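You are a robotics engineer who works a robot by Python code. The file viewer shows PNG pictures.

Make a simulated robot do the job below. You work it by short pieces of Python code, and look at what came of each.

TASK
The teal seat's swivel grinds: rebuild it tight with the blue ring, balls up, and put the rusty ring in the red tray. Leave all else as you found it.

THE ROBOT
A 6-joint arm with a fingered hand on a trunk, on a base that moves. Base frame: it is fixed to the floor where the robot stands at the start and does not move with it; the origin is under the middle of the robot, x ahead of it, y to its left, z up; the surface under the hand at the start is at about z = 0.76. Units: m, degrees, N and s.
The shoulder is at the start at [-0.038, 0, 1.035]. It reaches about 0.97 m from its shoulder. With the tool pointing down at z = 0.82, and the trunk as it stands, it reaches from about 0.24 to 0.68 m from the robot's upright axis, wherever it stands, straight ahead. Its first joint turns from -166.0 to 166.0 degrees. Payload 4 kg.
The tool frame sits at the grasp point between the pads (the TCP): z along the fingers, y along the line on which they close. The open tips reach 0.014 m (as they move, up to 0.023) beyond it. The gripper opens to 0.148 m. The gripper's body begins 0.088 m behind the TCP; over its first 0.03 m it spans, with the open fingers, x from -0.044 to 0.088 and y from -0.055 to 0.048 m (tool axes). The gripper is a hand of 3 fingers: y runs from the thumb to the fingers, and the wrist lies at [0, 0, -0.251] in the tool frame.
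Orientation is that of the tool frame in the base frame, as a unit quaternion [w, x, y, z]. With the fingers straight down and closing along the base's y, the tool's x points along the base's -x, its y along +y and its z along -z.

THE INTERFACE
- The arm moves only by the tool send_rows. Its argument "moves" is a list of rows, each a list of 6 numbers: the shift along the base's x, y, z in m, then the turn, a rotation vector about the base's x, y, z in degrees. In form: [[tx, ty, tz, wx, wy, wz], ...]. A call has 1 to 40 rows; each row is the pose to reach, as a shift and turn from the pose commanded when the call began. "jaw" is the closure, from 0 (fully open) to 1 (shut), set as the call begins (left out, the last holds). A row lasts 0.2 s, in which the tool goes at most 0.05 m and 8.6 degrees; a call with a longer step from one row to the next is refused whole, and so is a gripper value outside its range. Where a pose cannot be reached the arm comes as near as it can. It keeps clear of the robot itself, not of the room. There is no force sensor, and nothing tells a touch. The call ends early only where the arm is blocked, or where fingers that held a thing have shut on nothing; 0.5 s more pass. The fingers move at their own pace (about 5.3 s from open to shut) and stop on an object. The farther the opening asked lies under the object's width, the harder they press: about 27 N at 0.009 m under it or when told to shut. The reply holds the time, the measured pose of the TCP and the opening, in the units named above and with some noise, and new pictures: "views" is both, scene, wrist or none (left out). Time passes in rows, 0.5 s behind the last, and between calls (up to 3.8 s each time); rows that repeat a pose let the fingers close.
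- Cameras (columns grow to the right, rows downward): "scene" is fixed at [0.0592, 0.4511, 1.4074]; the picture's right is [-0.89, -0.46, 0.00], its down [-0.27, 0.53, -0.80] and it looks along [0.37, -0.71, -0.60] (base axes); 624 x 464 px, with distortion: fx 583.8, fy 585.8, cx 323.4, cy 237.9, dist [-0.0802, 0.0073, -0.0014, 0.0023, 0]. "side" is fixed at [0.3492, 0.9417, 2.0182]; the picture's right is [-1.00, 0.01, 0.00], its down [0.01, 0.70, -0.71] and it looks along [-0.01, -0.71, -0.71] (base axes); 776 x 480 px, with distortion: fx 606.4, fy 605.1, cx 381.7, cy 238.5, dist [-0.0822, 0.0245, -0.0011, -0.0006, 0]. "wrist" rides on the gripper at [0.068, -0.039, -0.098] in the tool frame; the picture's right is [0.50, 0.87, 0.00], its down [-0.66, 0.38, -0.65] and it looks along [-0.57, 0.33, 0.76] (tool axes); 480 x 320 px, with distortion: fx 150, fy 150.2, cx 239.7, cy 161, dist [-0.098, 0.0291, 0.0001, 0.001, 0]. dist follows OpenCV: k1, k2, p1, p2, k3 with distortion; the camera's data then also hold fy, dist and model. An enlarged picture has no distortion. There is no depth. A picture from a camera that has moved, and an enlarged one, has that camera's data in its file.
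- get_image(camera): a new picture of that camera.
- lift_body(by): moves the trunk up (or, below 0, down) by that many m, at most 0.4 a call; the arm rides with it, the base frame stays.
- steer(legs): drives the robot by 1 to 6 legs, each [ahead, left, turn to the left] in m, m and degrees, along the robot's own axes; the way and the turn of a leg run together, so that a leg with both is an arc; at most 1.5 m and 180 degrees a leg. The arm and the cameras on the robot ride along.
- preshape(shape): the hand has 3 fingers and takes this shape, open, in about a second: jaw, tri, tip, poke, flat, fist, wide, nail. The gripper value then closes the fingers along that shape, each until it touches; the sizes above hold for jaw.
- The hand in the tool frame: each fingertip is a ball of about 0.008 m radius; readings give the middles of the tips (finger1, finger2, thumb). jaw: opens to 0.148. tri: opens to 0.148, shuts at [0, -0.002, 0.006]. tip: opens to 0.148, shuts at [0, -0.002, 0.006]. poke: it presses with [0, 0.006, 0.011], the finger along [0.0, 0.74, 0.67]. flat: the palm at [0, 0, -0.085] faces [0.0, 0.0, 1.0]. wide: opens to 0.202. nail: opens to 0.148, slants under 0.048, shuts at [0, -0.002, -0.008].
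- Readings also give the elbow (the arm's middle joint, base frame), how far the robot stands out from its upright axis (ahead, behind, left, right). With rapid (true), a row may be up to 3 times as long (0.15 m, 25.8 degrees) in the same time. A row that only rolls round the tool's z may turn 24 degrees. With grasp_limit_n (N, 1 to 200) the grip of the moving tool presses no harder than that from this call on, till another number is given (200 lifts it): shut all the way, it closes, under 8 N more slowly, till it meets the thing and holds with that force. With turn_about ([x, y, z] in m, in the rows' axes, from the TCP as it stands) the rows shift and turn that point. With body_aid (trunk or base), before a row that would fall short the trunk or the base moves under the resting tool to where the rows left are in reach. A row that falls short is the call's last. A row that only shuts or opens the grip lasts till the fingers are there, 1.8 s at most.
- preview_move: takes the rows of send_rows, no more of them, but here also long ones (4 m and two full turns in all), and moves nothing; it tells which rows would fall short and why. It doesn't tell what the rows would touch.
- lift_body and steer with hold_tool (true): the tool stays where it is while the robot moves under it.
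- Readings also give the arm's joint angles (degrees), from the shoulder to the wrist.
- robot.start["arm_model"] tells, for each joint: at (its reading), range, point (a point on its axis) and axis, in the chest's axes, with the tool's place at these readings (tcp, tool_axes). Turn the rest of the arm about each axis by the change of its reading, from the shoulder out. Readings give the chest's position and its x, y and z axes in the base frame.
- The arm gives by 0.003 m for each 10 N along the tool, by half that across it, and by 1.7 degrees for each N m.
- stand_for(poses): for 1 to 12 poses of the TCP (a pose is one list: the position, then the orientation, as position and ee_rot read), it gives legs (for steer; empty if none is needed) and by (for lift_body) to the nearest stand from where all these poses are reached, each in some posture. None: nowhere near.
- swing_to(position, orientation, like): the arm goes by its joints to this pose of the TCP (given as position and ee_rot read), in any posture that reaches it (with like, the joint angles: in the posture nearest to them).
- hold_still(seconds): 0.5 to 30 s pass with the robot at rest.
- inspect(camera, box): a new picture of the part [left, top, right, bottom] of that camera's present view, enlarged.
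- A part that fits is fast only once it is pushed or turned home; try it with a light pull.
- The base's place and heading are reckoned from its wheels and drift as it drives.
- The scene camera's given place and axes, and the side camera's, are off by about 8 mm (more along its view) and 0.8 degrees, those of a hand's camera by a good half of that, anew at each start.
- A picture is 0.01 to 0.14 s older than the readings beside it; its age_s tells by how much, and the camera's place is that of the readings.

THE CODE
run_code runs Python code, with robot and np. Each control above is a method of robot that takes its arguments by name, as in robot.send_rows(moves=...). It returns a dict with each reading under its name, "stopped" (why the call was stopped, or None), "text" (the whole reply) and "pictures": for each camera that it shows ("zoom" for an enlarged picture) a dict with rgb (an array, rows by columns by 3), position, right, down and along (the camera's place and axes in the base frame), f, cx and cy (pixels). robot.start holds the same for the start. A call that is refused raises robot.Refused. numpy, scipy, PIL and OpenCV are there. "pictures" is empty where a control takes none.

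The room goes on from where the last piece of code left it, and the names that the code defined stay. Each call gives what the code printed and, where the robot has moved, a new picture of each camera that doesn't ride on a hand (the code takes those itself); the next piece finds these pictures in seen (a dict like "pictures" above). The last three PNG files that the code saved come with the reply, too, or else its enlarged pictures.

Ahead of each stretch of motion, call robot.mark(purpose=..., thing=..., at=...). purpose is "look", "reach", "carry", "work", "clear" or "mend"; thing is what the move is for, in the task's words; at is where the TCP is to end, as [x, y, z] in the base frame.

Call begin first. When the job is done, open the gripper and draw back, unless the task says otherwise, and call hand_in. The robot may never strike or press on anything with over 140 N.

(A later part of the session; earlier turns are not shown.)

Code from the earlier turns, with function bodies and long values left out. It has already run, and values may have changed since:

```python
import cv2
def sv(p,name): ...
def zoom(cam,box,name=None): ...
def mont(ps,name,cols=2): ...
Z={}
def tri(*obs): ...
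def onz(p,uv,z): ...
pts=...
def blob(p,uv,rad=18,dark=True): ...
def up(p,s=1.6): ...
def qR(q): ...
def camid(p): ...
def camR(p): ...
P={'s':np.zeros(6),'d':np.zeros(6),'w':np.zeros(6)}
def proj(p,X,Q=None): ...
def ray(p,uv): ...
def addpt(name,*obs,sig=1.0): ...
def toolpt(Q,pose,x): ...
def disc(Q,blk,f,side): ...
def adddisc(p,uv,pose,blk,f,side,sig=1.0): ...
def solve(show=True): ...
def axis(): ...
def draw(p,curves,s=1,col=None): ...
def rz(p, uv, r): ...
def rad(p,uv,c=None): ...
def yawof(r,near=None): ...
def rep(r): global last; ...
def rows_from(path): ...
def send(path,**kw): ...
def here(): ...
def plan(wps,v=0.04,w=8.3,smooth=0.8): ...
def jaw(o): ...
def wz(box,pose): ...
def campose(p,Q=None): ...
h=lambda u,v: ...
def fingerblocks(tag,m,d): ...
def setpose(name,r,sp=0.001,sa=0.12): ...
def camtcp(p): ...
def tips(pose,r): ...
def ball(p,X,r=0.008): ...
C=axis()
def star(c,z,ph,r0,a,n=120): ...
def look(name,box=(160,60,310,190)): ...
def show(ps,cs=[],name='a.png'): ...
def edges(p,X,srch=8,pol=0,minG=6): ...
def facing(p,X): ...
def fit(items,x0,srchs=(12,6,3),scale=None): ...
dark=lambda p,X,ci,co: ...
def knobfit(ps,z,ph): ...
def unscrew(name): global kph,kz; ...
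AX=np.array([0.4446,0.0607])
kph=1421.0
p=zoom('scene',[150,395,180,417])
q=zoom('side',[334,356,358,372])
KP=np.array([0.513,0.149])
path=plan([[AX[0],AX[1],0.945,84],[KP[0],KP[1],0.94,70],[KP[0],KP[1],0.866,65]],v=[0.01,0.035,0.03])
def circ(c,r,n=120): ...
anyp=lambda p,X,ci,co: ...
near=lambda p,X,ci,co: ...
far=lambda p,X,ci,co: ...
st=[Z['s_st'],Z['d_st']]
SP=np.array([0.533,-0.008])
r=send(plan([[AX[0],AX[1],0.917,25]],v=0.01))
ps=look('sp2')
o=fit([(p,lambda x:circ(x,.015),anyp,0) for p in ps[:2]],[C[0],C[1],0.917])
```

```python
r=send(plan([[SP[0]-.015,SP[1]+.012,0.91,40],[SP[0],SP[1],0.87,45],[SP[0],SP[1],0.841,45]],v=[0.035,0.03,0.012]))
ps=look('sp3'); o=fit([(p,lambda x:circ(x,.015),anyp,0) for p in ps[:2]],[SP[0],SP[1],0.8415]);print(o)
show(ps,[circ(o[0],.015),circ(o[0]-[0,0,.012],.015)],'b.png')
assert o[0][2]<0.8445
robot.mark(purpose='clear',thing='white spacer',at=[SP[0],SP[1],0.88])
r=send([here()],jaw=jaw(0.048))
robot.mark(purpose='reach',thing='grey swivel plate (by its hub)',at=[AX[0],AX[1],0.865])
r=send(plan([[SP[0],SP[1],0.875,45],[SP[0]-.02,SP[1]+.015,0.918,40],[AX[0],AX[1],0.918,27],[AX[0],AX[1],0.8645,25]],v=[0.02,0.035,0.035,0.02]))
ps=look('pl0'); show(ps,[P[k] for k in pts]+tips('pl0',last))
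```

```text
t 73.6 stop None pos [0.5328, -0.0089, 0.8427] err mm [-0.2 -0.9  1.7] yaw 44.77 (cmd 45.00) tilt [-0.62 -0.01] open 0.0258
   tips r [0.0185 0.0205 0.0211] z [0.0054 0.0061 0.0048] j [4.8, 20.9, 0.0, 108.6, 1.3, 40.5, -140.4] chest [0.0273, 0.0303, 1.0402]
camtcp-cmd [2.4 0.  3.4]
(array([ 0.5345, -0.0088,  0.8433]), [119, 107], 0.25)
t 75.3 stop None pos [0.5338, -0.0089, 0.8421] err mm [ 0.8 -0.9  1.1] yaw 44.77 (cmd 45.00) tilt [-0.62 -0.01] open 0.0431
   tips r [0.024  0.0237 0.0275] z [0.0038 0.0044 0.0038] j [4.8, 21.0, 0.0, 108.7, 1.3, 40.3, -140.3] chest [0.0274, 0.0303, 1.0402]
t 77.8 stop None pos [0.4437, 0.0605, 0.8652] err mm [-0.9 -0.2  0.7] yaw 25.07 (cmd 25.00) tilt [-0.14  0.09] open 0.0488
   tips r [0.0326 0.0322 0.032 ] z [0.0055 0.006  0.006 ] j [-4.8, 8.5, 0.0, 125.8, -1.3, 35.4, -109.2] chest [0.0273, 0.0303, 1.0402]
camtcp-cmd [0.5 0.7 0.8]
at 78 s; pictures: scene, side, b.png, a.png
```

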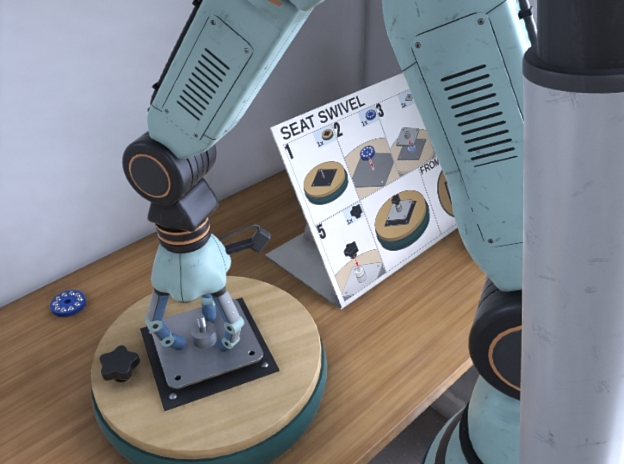

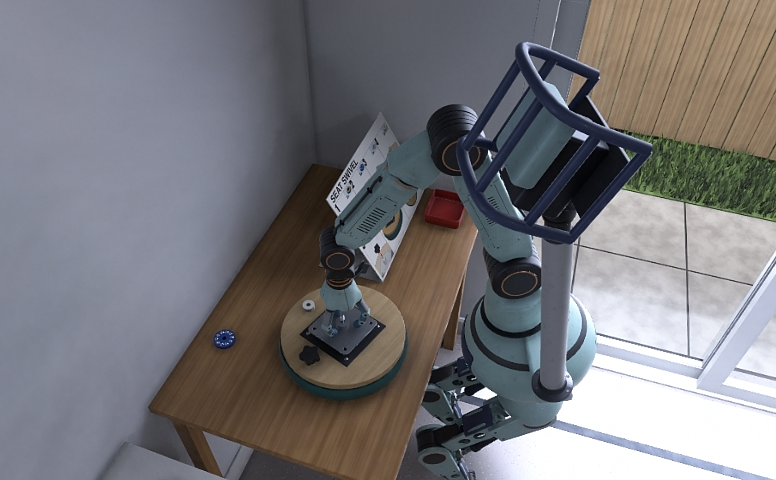

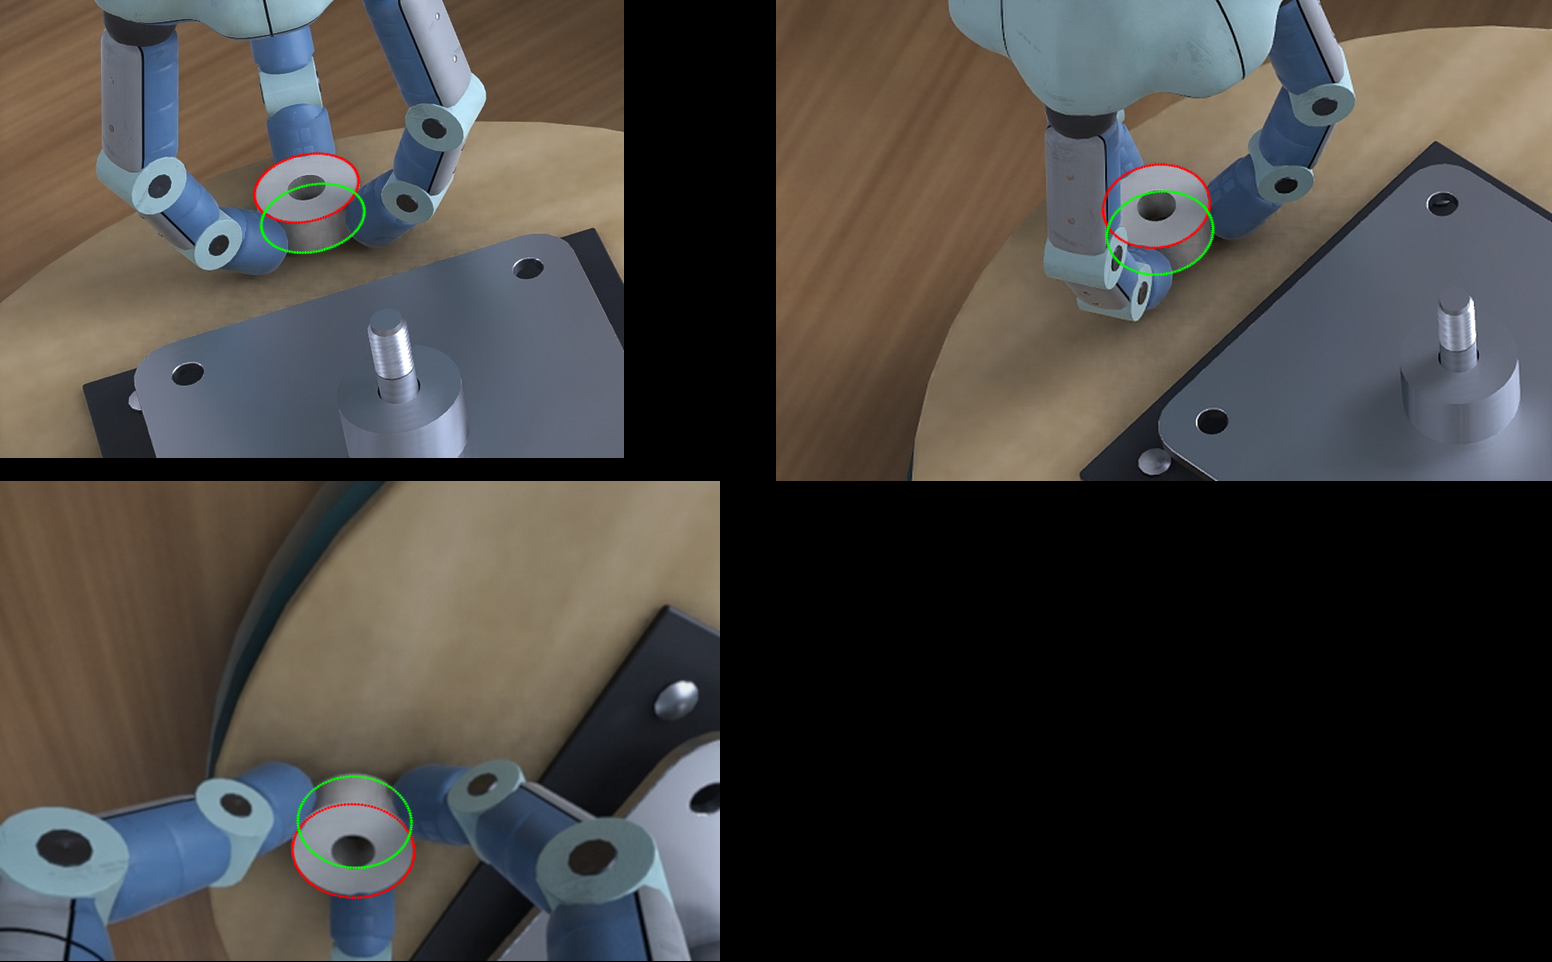

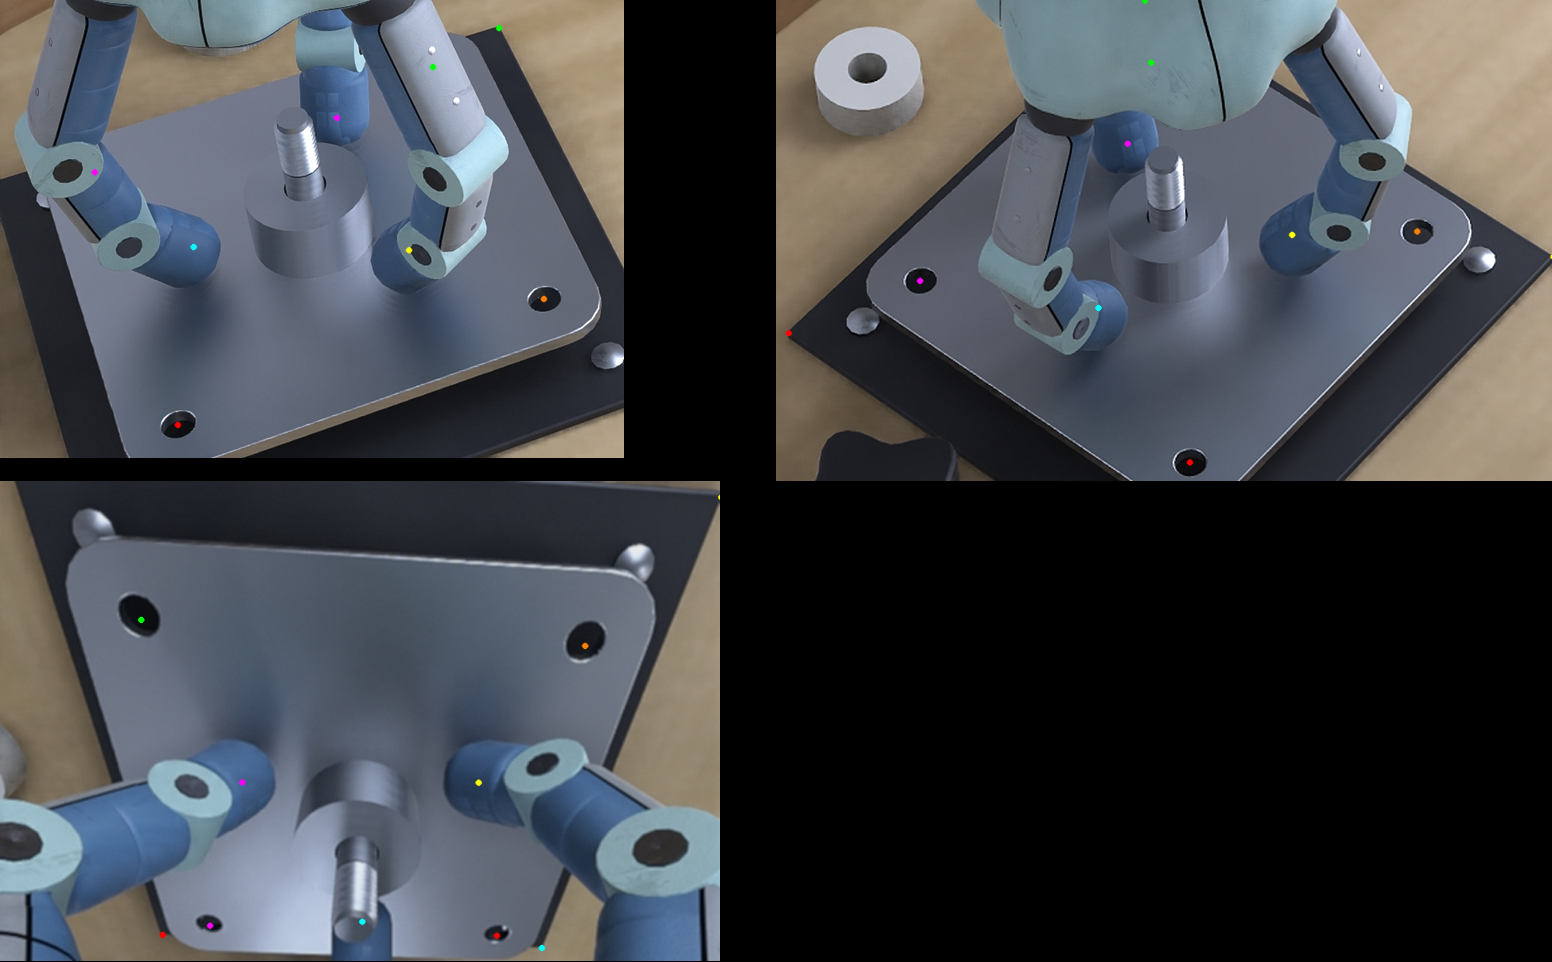

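```python
r=send([here()],jaw=1,grasp_limit_n=25)
assert 0.022<r['opening']<0.034
PP=np.array([0.648,-0.092])
robot.mark(purpose='carry',thing='grey swivel plate (set aside on the table)',at=[PP[0],PP[1],0.781])
r=send(plan([[AX[0]-.0004,AX[1]+.0004,0.928,25]],v=0.01))
ps=look('pl1',(140,40,340,200))
show(ps,[P[k]+[0,0,.0635] for k in pts if 'hole' in k])
mont([zoom('scene',[110,230,300,420]),zoom('side',[280,270,410,380])],'b.png')
```

```text
t 79.3 stop None pos [0.4437, 0.0602, 0.8649] err mm [-0.9 -0.5  0.4] yaw 25.07 (cmd 25.00) tilt [0. 0.] open 0.0274
   tips r [0.0193 0.0213 0.021 ] z [0.0046 0.0044 0.0058] j [-4.8, 8.5, 0.0, 125.9, -1.4, 35.3, -109.2] chest [0.0274, 0.0302, 1.0402]
t 81.2 stop None pos [0.4428, 0.0604, 0.9288] err mm [-1.4 -0.7  0.8] yaw 25.07 (cmd 25.00) tilt [0. 0.] open 0.027
   tips r [0.0193 0.0218 0.0194] z [0.0053 0.005  0.0045] j [-4.9, 1.1, 0.0, 122.6, -1.1, 45.9, -109.4] chest [0.0287, 0.0293, 1.0412]
camtcp-cmd [0.2 0.6 1.2]
at 81 s; pictures: scene, side, a.png, b.png
```

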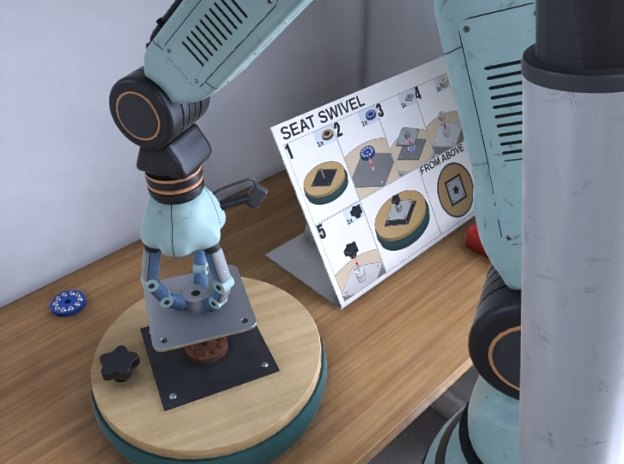

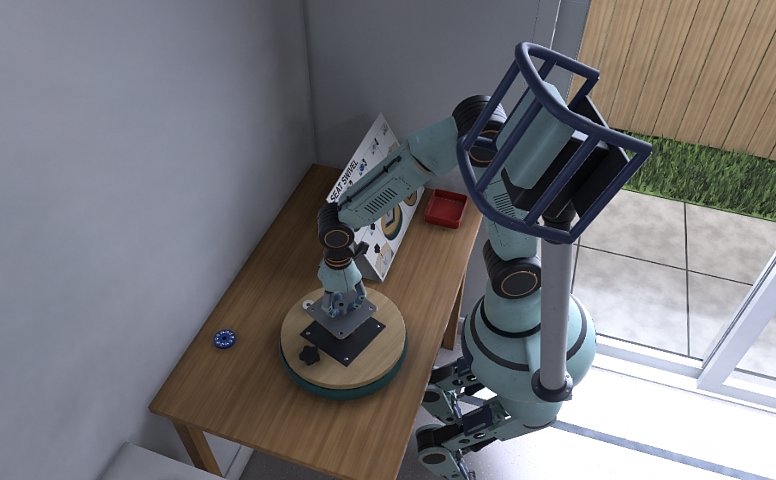

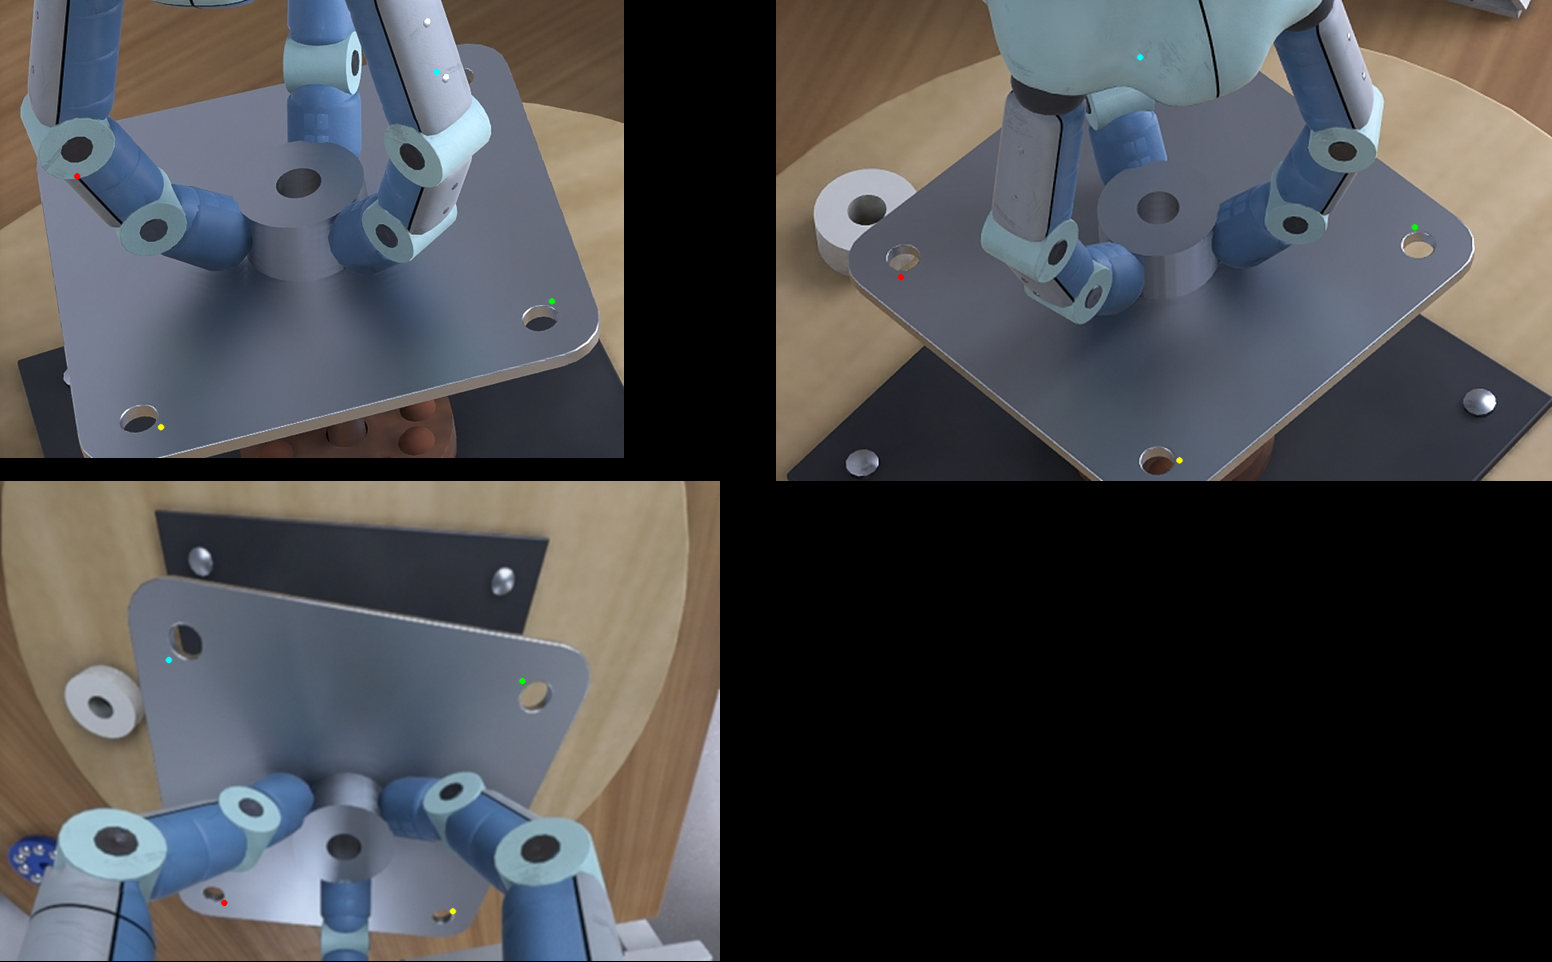

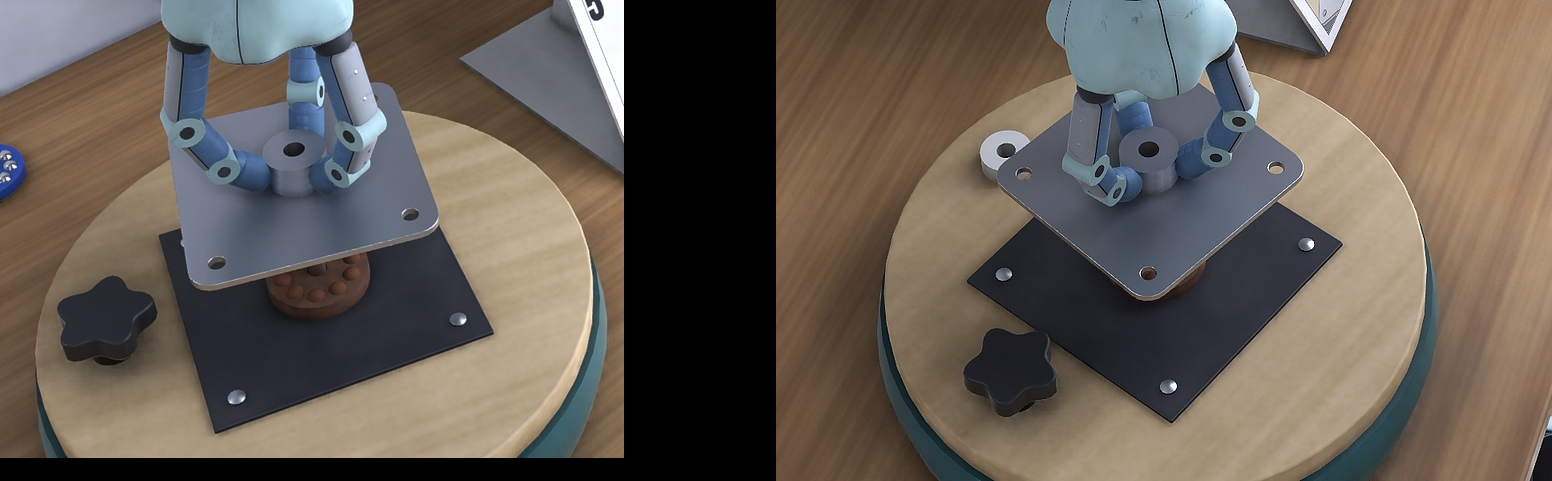

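```python
rg=[Z['s_ring'],Z['d_ring']]
o=fit([(p,lambda x:circ(x,x[3]),far,0) for p in rg]+[(p,lambda x:circ(x,x[4]),anyp,0) for p in rg],list(P['ring'])+[0.029,0.0055],(20,8,3));print(o)
BR=o[0]
def rz2(p,uv,c,r):
    o,d=ray(p,uv); a=d[:2]@d[:2]; b=(o[:2]-c[:2])@d[:2]; cc=((o[:2]-c[:2])**2).sum()-r*r
    return (o+d*(-b-np.sqrt(b*b-a*cc))/a)[2]
zt=[rz2(rg[0],(290,341),BR,BR[3]),rz2(rg[1],(385,351),BR,BR[3])];print('bottom',zt,'blue bottom',rz2(rg[0],(290,334),BR,BR[3]),P['foot'],P['tcorner'])
mont([draw(p,[circ(BR,BR[3]),circ(BR,BR[4]),circ(BR[:3]-[0,0,.010],BR[3])]) for p in rg],'b.png')
ZT=float(np.mean(zt)); assert abs(ZT-0.76)<0.003
path=plan([[PP[0]-.01,PP[1]+.008,0.92,25],[PP[0],PP[1],0.87,25],[PP[0],PP[1],0.80,25],[PP[0],PP[1],ZT+0.0200,25]],v=[0.04,0.035,0.03,0.008])
print(robot.preview_move(moves=rows_from(path))['text'])
r=send(path)
ps=look('pl2',(140,40,340,200));show(ps)
```

```text
(array([0.7487, 0.044 , 0.7701, 0.0279, 0.0055]), [57, 57, 120, 120], 0.24)
bottom [np.float64(0.7609938861200161), np.float64(0.7603162787588114)] blue bottom 0.7627051583101294 [ 0.5297 -0.2117  0.763 ] [ 0.0205 -0.4942  0.7601]
every row is in reach
fingertips at the last pose, as now bent (base frame): [[0.628, -0.089, 0.777], [0.66, -0.074, 0.776], [0.656, -0.111, 0.776]]
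t 84.3 stop None pos [0.6485, -0.0918, 0.781] err mm [0.5 0.2 0.3] yaw 25.07 (cmd 25.00) tilt [-0.14  0.09] open 0.0269
   tips r [0.0193 0.0212 0.0194] z [0.0053 0.0048 0.0045] j [11.9, 42.0, 0.0, 79.3, 3.0, 48.6, -128.7] chest [0.0288, 0.0292, 1.0412]
camtcp-cmd [ 0.8 -0.5  0.9]
at 84 s; pictures: scene, side, b.png, a.png
```

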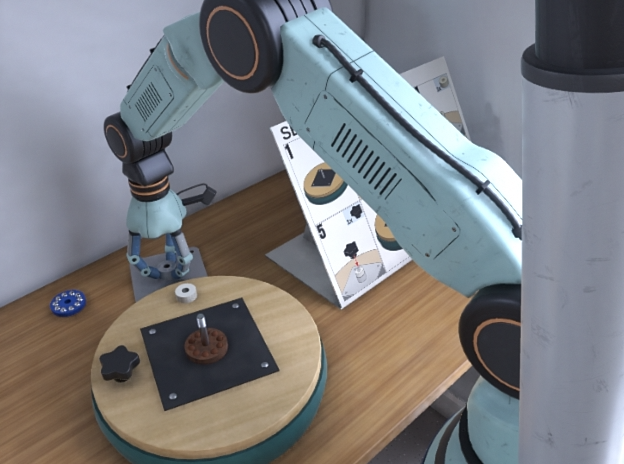

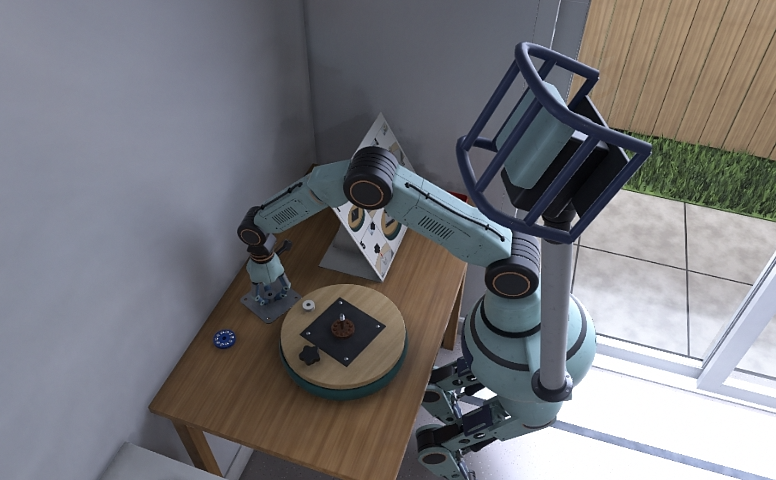

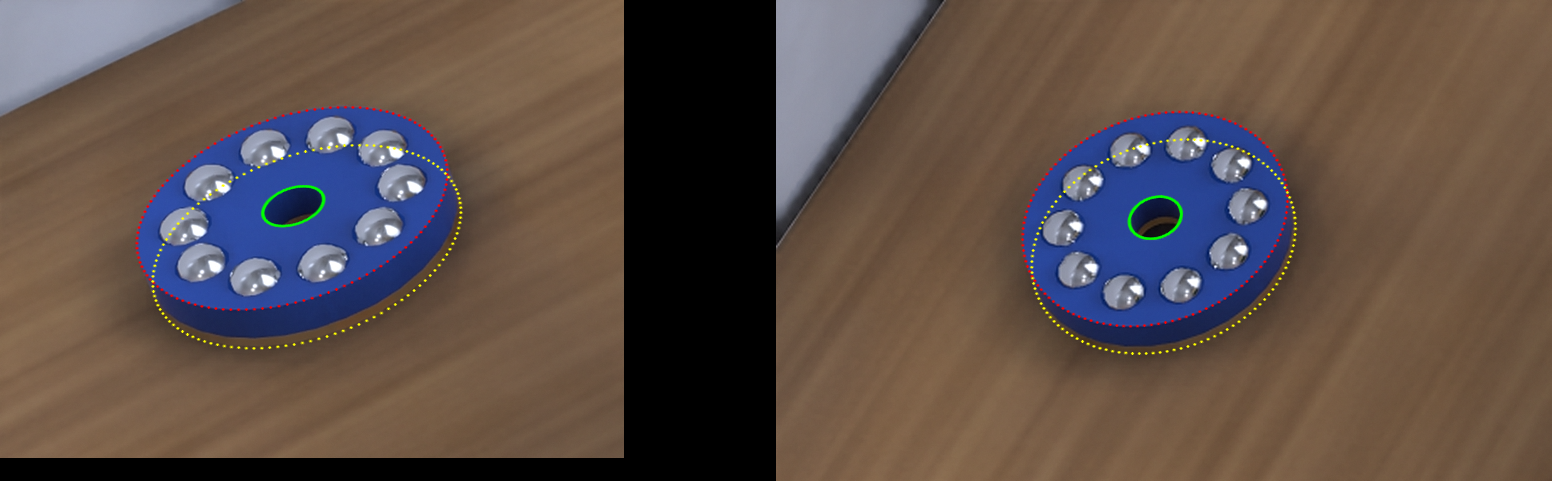

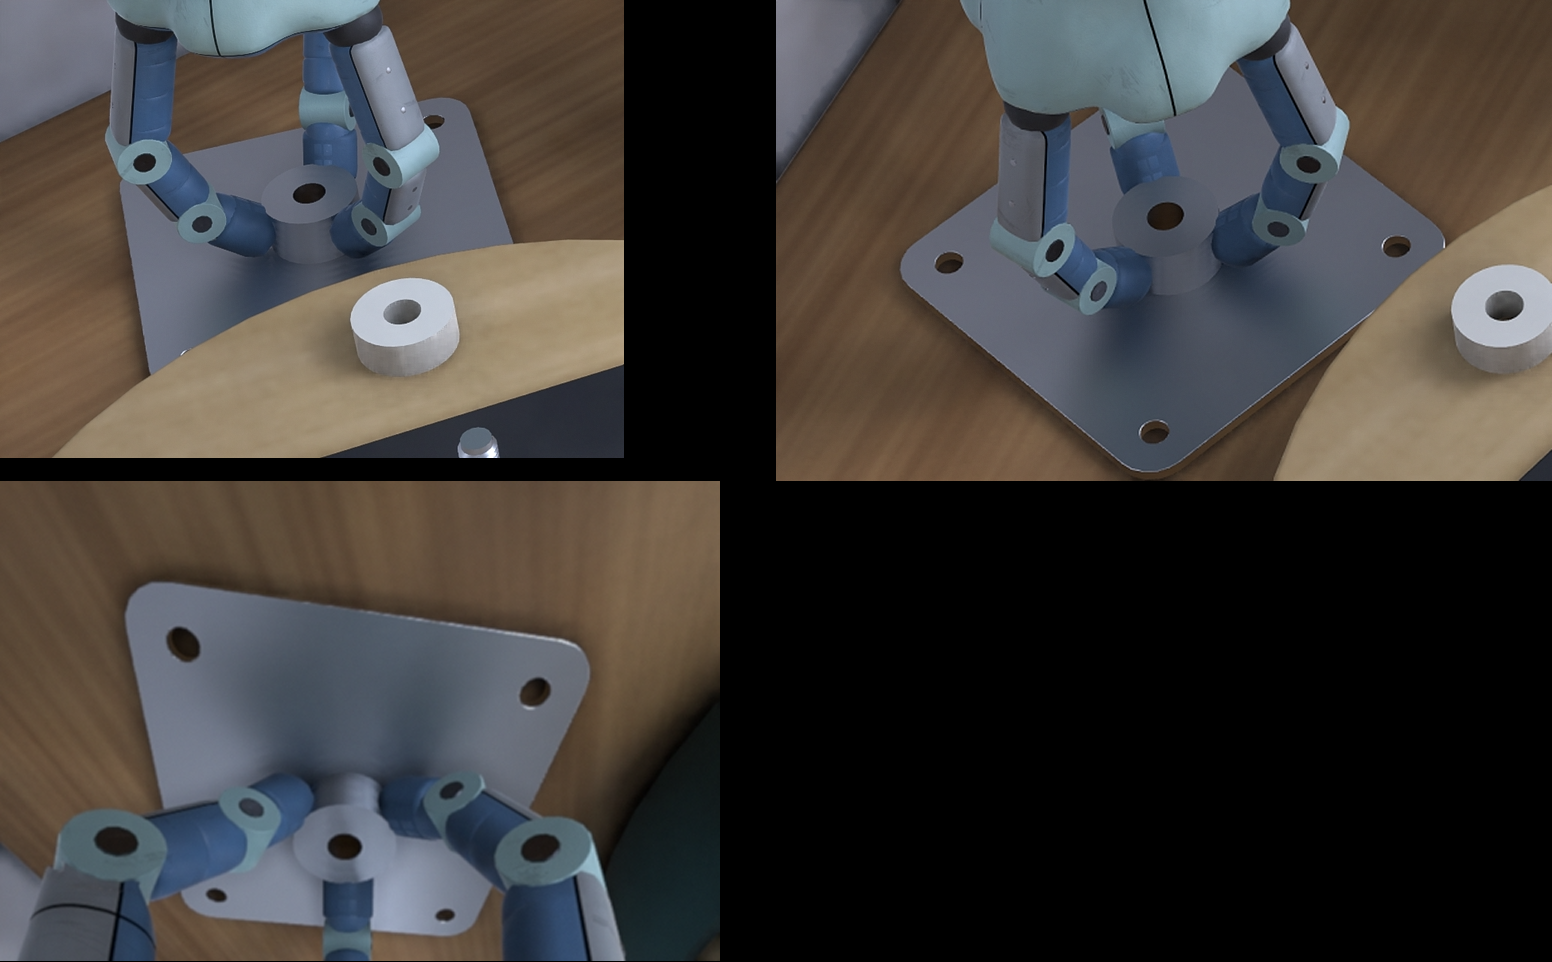

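```python
o=fit([(p,lambda x:circ(x,.015),anyp,0) for p in ps[:2]],[0.5345,-0.0088,0.8395]);print('spacer',o); SPP=o[0]
ru=[zoom('scene',[170,305,245,372]),zoom('side',[320,308,368,345])]
o=fit([(p,lambda x:circ(x,x[3]),far,0) for p in ru],[C[0],C[1],0.8405,0.028]);print('rusty',o);RR=o[0]
o=fit([(p,lambda x:circ([RR[0],RR[1],x[0]],RR[3]),near,0) for p in ru],[0.8305],(6,3));print('rusty bottom',o)
kn=[zoom('scene',[85,335,155,392]),zoom('side',[290,338,330,372])]
o=fit([(p,lambda x:star(x,x[2],x[3],.0222,.003,200),dark,1) for p in kn],[KP[0],KP[1],0.8555,kph-19]);print('knob',o);KN=o[0]
mont([draw(p,[circ(RR,RR[3],40),circ([RR[0],RR[1],.8302],RR[3],40),circ([C[0],C[1],.890],.004,12)]) for p in ru]+[draw(p,[star(KN,KN[2],KN[3],.0222,.003)]) for p in kn],'a.png')
TR=[]
for k,(a,b) in {'tr1':((215,75),(225,82)),'tr2':((434,172),(495,138)),'tr3':((277,300),(415,361)),'tr4':((55,190),(124,298))}.items():
    print(k,*tri((Z['s_tray'],a),(Z['d_tray'],b)),onz(Z['s_tray'],a,0.79),onz(Z['d_tray'],b,0.79));TR.append(onz(Z['d_tray'],b,0.79))
print(np.mean(TR,0),onz(Z['s_tray'],(262,363),0.76),onz(Z['d_tray'],(405,430),0.76),onz(Z['s_tray'],(157,69),0.765))
print('card TR',tri((Z['s_card'],(397,22)),(seen['side'],(381,113))))
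```

```text
spacer (array([ 0.5341, -0.0102,  0.8401]), [108, 98], 0.23)
rusty (array([0.4447, 0.0611, 0.8406, 0.0279]), [51, 50], 0.24)
rusty bottom (array([0.8311]), [22, 11], 0.24)
knob (array([   0.5157,    0.147 ,    0.8559, 1741.1724]), [92, 72], 1.17)
tr1 [ 0.1824 -0.5029  0.7994] [np.float64(0.00115695338625079), np.float64(0.0011569533862506737)] [ 0.1848 -0.5158  0.79  ] [ 0.1803 -0.5155  0.79  ]
tr2 [ 0.0869 -0.4821  0.792 ] [np.float64(0.0005750992455734603), np.float64(0.0005750992455734237)] [ 0.0873 -0.4842  0.79  ] [ 0.086  -0.4851  0.79  ]
tr3 [ 0.1255 -0.3633  0.7956] [np.float64(0.00021539659880693898), np.float64(0.00021539659880693193)] [ 0.126 -0.371  0.79 ] [ 0.1246 -0.3689  0.79  ]
tr4 [ 0.2222 -0.3983  0.7925] [np.float64(0.0005836542541402544), np.float64(0.0005836542541399931)] [ 0.2227 -0.4026  0.79  ] [ 0.2223 -0.4003  0.79  ]
[ 0.1533 -0.4424  0.79  ] [ 0.1257 -0.3687  0.76  ] [ 0.1256 -0.3662  0.76  ] [ 0.2145 -0.5482  0.765 ]
card TR (array([ 0.3539, -0.5857,  1.0263]), [np.float64(0.0012212679335036909), np.float64(0.0012212679335039907)])
at 84 s; pictures: a.png
```

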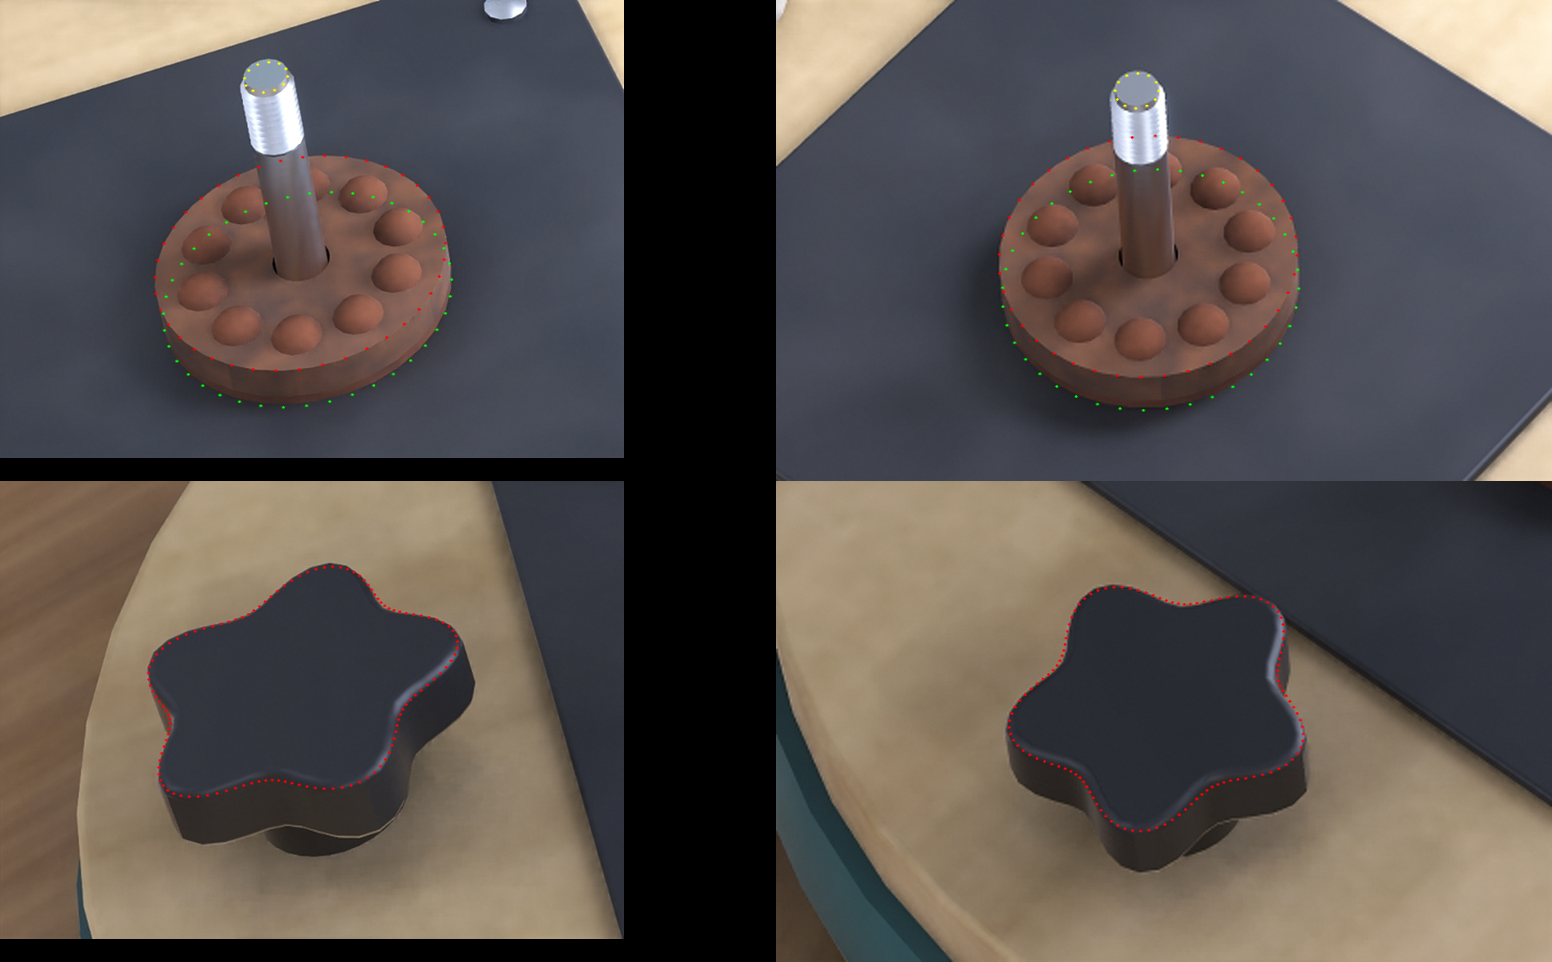

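```python
robot.mark(purpose='clear',thing='grey swivel plate',at=[PP[0],PP[1],0.86])
r=send([here()]+plan([[PP[0],PP[1],0.81,25]],v=0.02),jaw=jaw(0.070))
robot.mark(purpose='reach',thing='rusty ring',at=[AX[0],AX[1],0.846])
r=send(plan([[PP[0]-.01,PP[1]+.008,0.875,25],[AX[0]+.075,AX[1]-.055,0.925,25],[AX[0],AX[1],0.92,25],[AX[0],AX[1],0.86,25],[AX[0],AX[1],0.846,25]],v=[0.04,0.04,0.035,0.03,0.008]))
ps=look('ru0'); show(ps,[circ(RR,RR[3],40)]+tips('ru0',last))
```

```text
t 86.6 stop None pos [0.6475, -0.093, 0.811] err mm [-0.5 -1.   1. ] yaw 25.07 (cmd 25.00) tilt [0. 0.] open 0.0699
   tips r [0.0429 0.0427 0.0438] z [0.0057 0.0052 0.0058] j [12.1, 39.2, 0.0, 79.2, 2.9, 51.4, -128.7] chest [0.0284, 0.0293, 1.0412]
t 89.7 stop None pos [0.4462, 0.0603, 0.8472] err mm [ 1.6 -0.4  1.2] yaw 25.07 (cmd 25.00) tilt [-0.14  0.09] open 0.0699
   tips r [0.0429 0.0427 0.0438] z [0.0057 0.0052 0.0058] j [-4.7, 10.9, 0.0, 126.2, -1.4, 32.6, -109.3] chest [0.0286, 0.0293, 1.0412]
camtcp-cmd [ 1.4 -0.4  0.8]
at 90 s; pictures: scene, side, a.png
```

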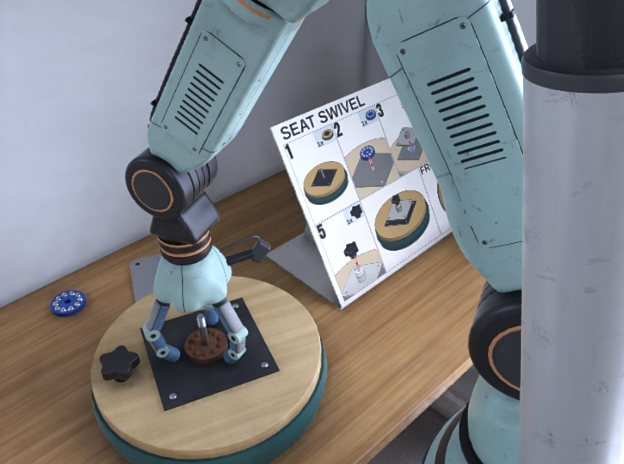

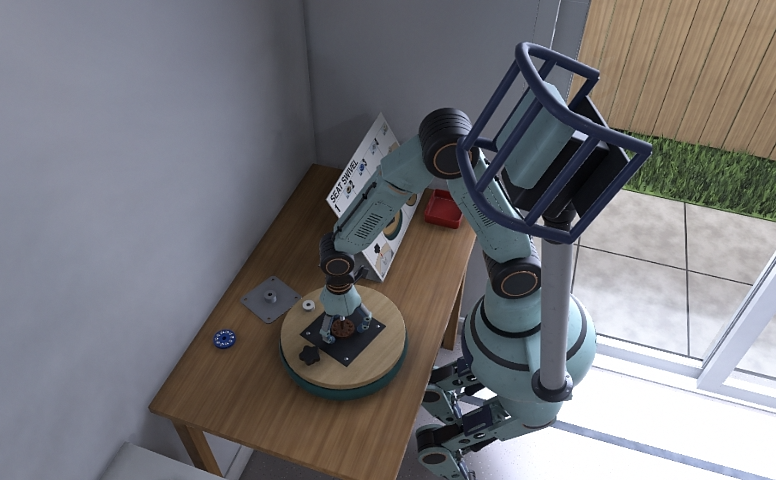

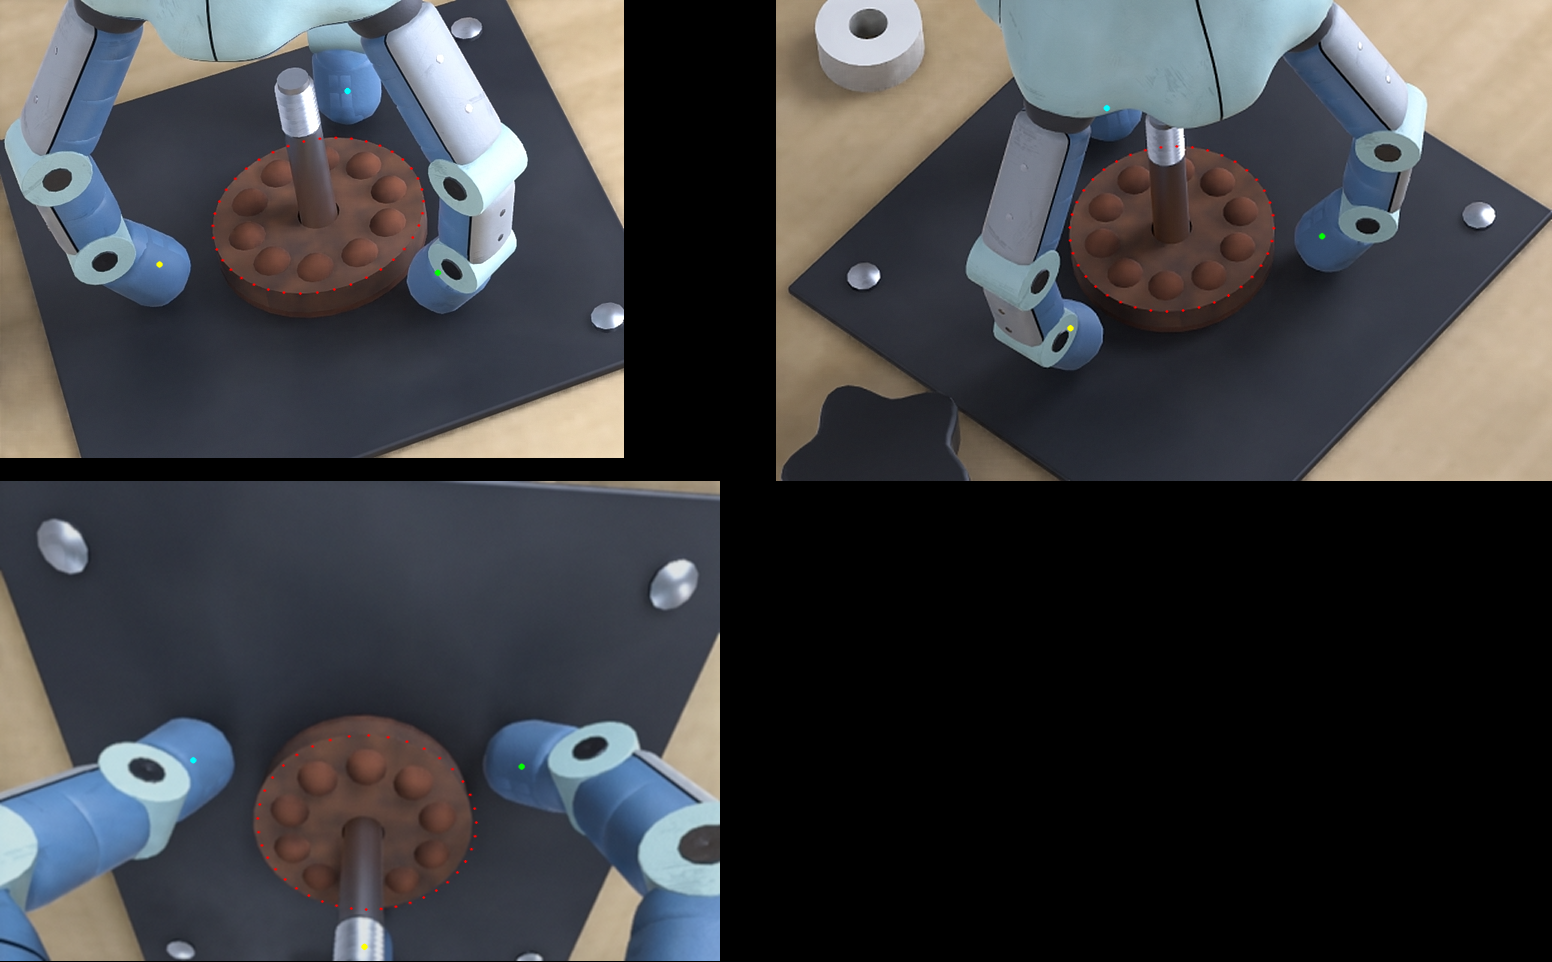

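```python
r=send([here()],jaw=1,grasp_limit_n=12)
ps=look('ru1'); show(ps,[circ(RR,RR[3],40)],'b.png')
assert 0.048<r['opening']<0.058
TY=np.array([0.152,-0.440])
robot.mark(purpose='carry',thing='rusty ring (to the red tray)',at=[TY[0],TY[1],0.78])
r=send(plan([[AX[0]-.0003,AX[1]+.0003,0.922,25]],v=0.01))
ps=look('ru2')
def tcirc(x,r,dz=0,n=120):
    R=cv2.Rodrigues(np.array([x[3],x[4],0.]))[0]; return np.array(x[:3])+circ([0,0,dz],r,n)@R.T
def ringfit(ps,x0,R=.0279,H=.0095,sr=(14,7,3)):
    it=[(p,lambda x:tcirc(x,R),far,0) for p in ps]+[(p,lambda x:tcirc(x,.0055),anyp,0) for p in ps]+[(p,lambda x:tcirc(x,R,-H),near,0) for p in ps]
    o=fit(it,list(x0[:3])+[0,0],sr); print('part',o[0][:3],'tilt deg',np.degrees(o[0][3:]),o[1],o[2]); return o[0]
x=ringfit(ps[:2],[C[0],C[1],0.9165]); show(ps,[tcirc(x,.0279,0,40),tcirc(x,.0279,-.0095,40)])
```

```text
t 91.2 stop None pos [0.4462, 0.0603, 0.8472] err mm [ 1.6 -0.4  1.2] yaw 25.07 (cmd 25.00) tilt [-0.14  0.09] open 0.0508
   tips r [0.0331 0.0327 0.0322] z [0.0054 0.0059 0.0044] j [-4.7, 10.8, 0.0, 126.2, -1.4, 32.5, -109.3] chest [0.0285, 0.0293, 1.0412]
camtcp-cmd [ 1.3 -0.4  0.7]
t 93.7 stop None pos [0.4443, 0.0598, 0.9234] err mm [ 0.  -1.2  1.4] yaw 25.07 (cmd 25.00) tilt [-0.14  0.09] open 0.0508
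   tips r [0.0339 0.0327 0.0322] z [0.0064 0.0059 0.0044] j [-4.9, 1.9, 0.0, 122.7, -1.1, 45.0, -109.4] chest [0.0285, 0.0293, 1.0412]
camtcp-cmd [1.5 0.1 0.8]
part [0.4442 0.0615 0.9161] tilt deg [0.1225 0.3474] [51, 46, 90, 118, 30, 22] 0.23
at 94 s; pictures: scene, side, b.png, a.png
```

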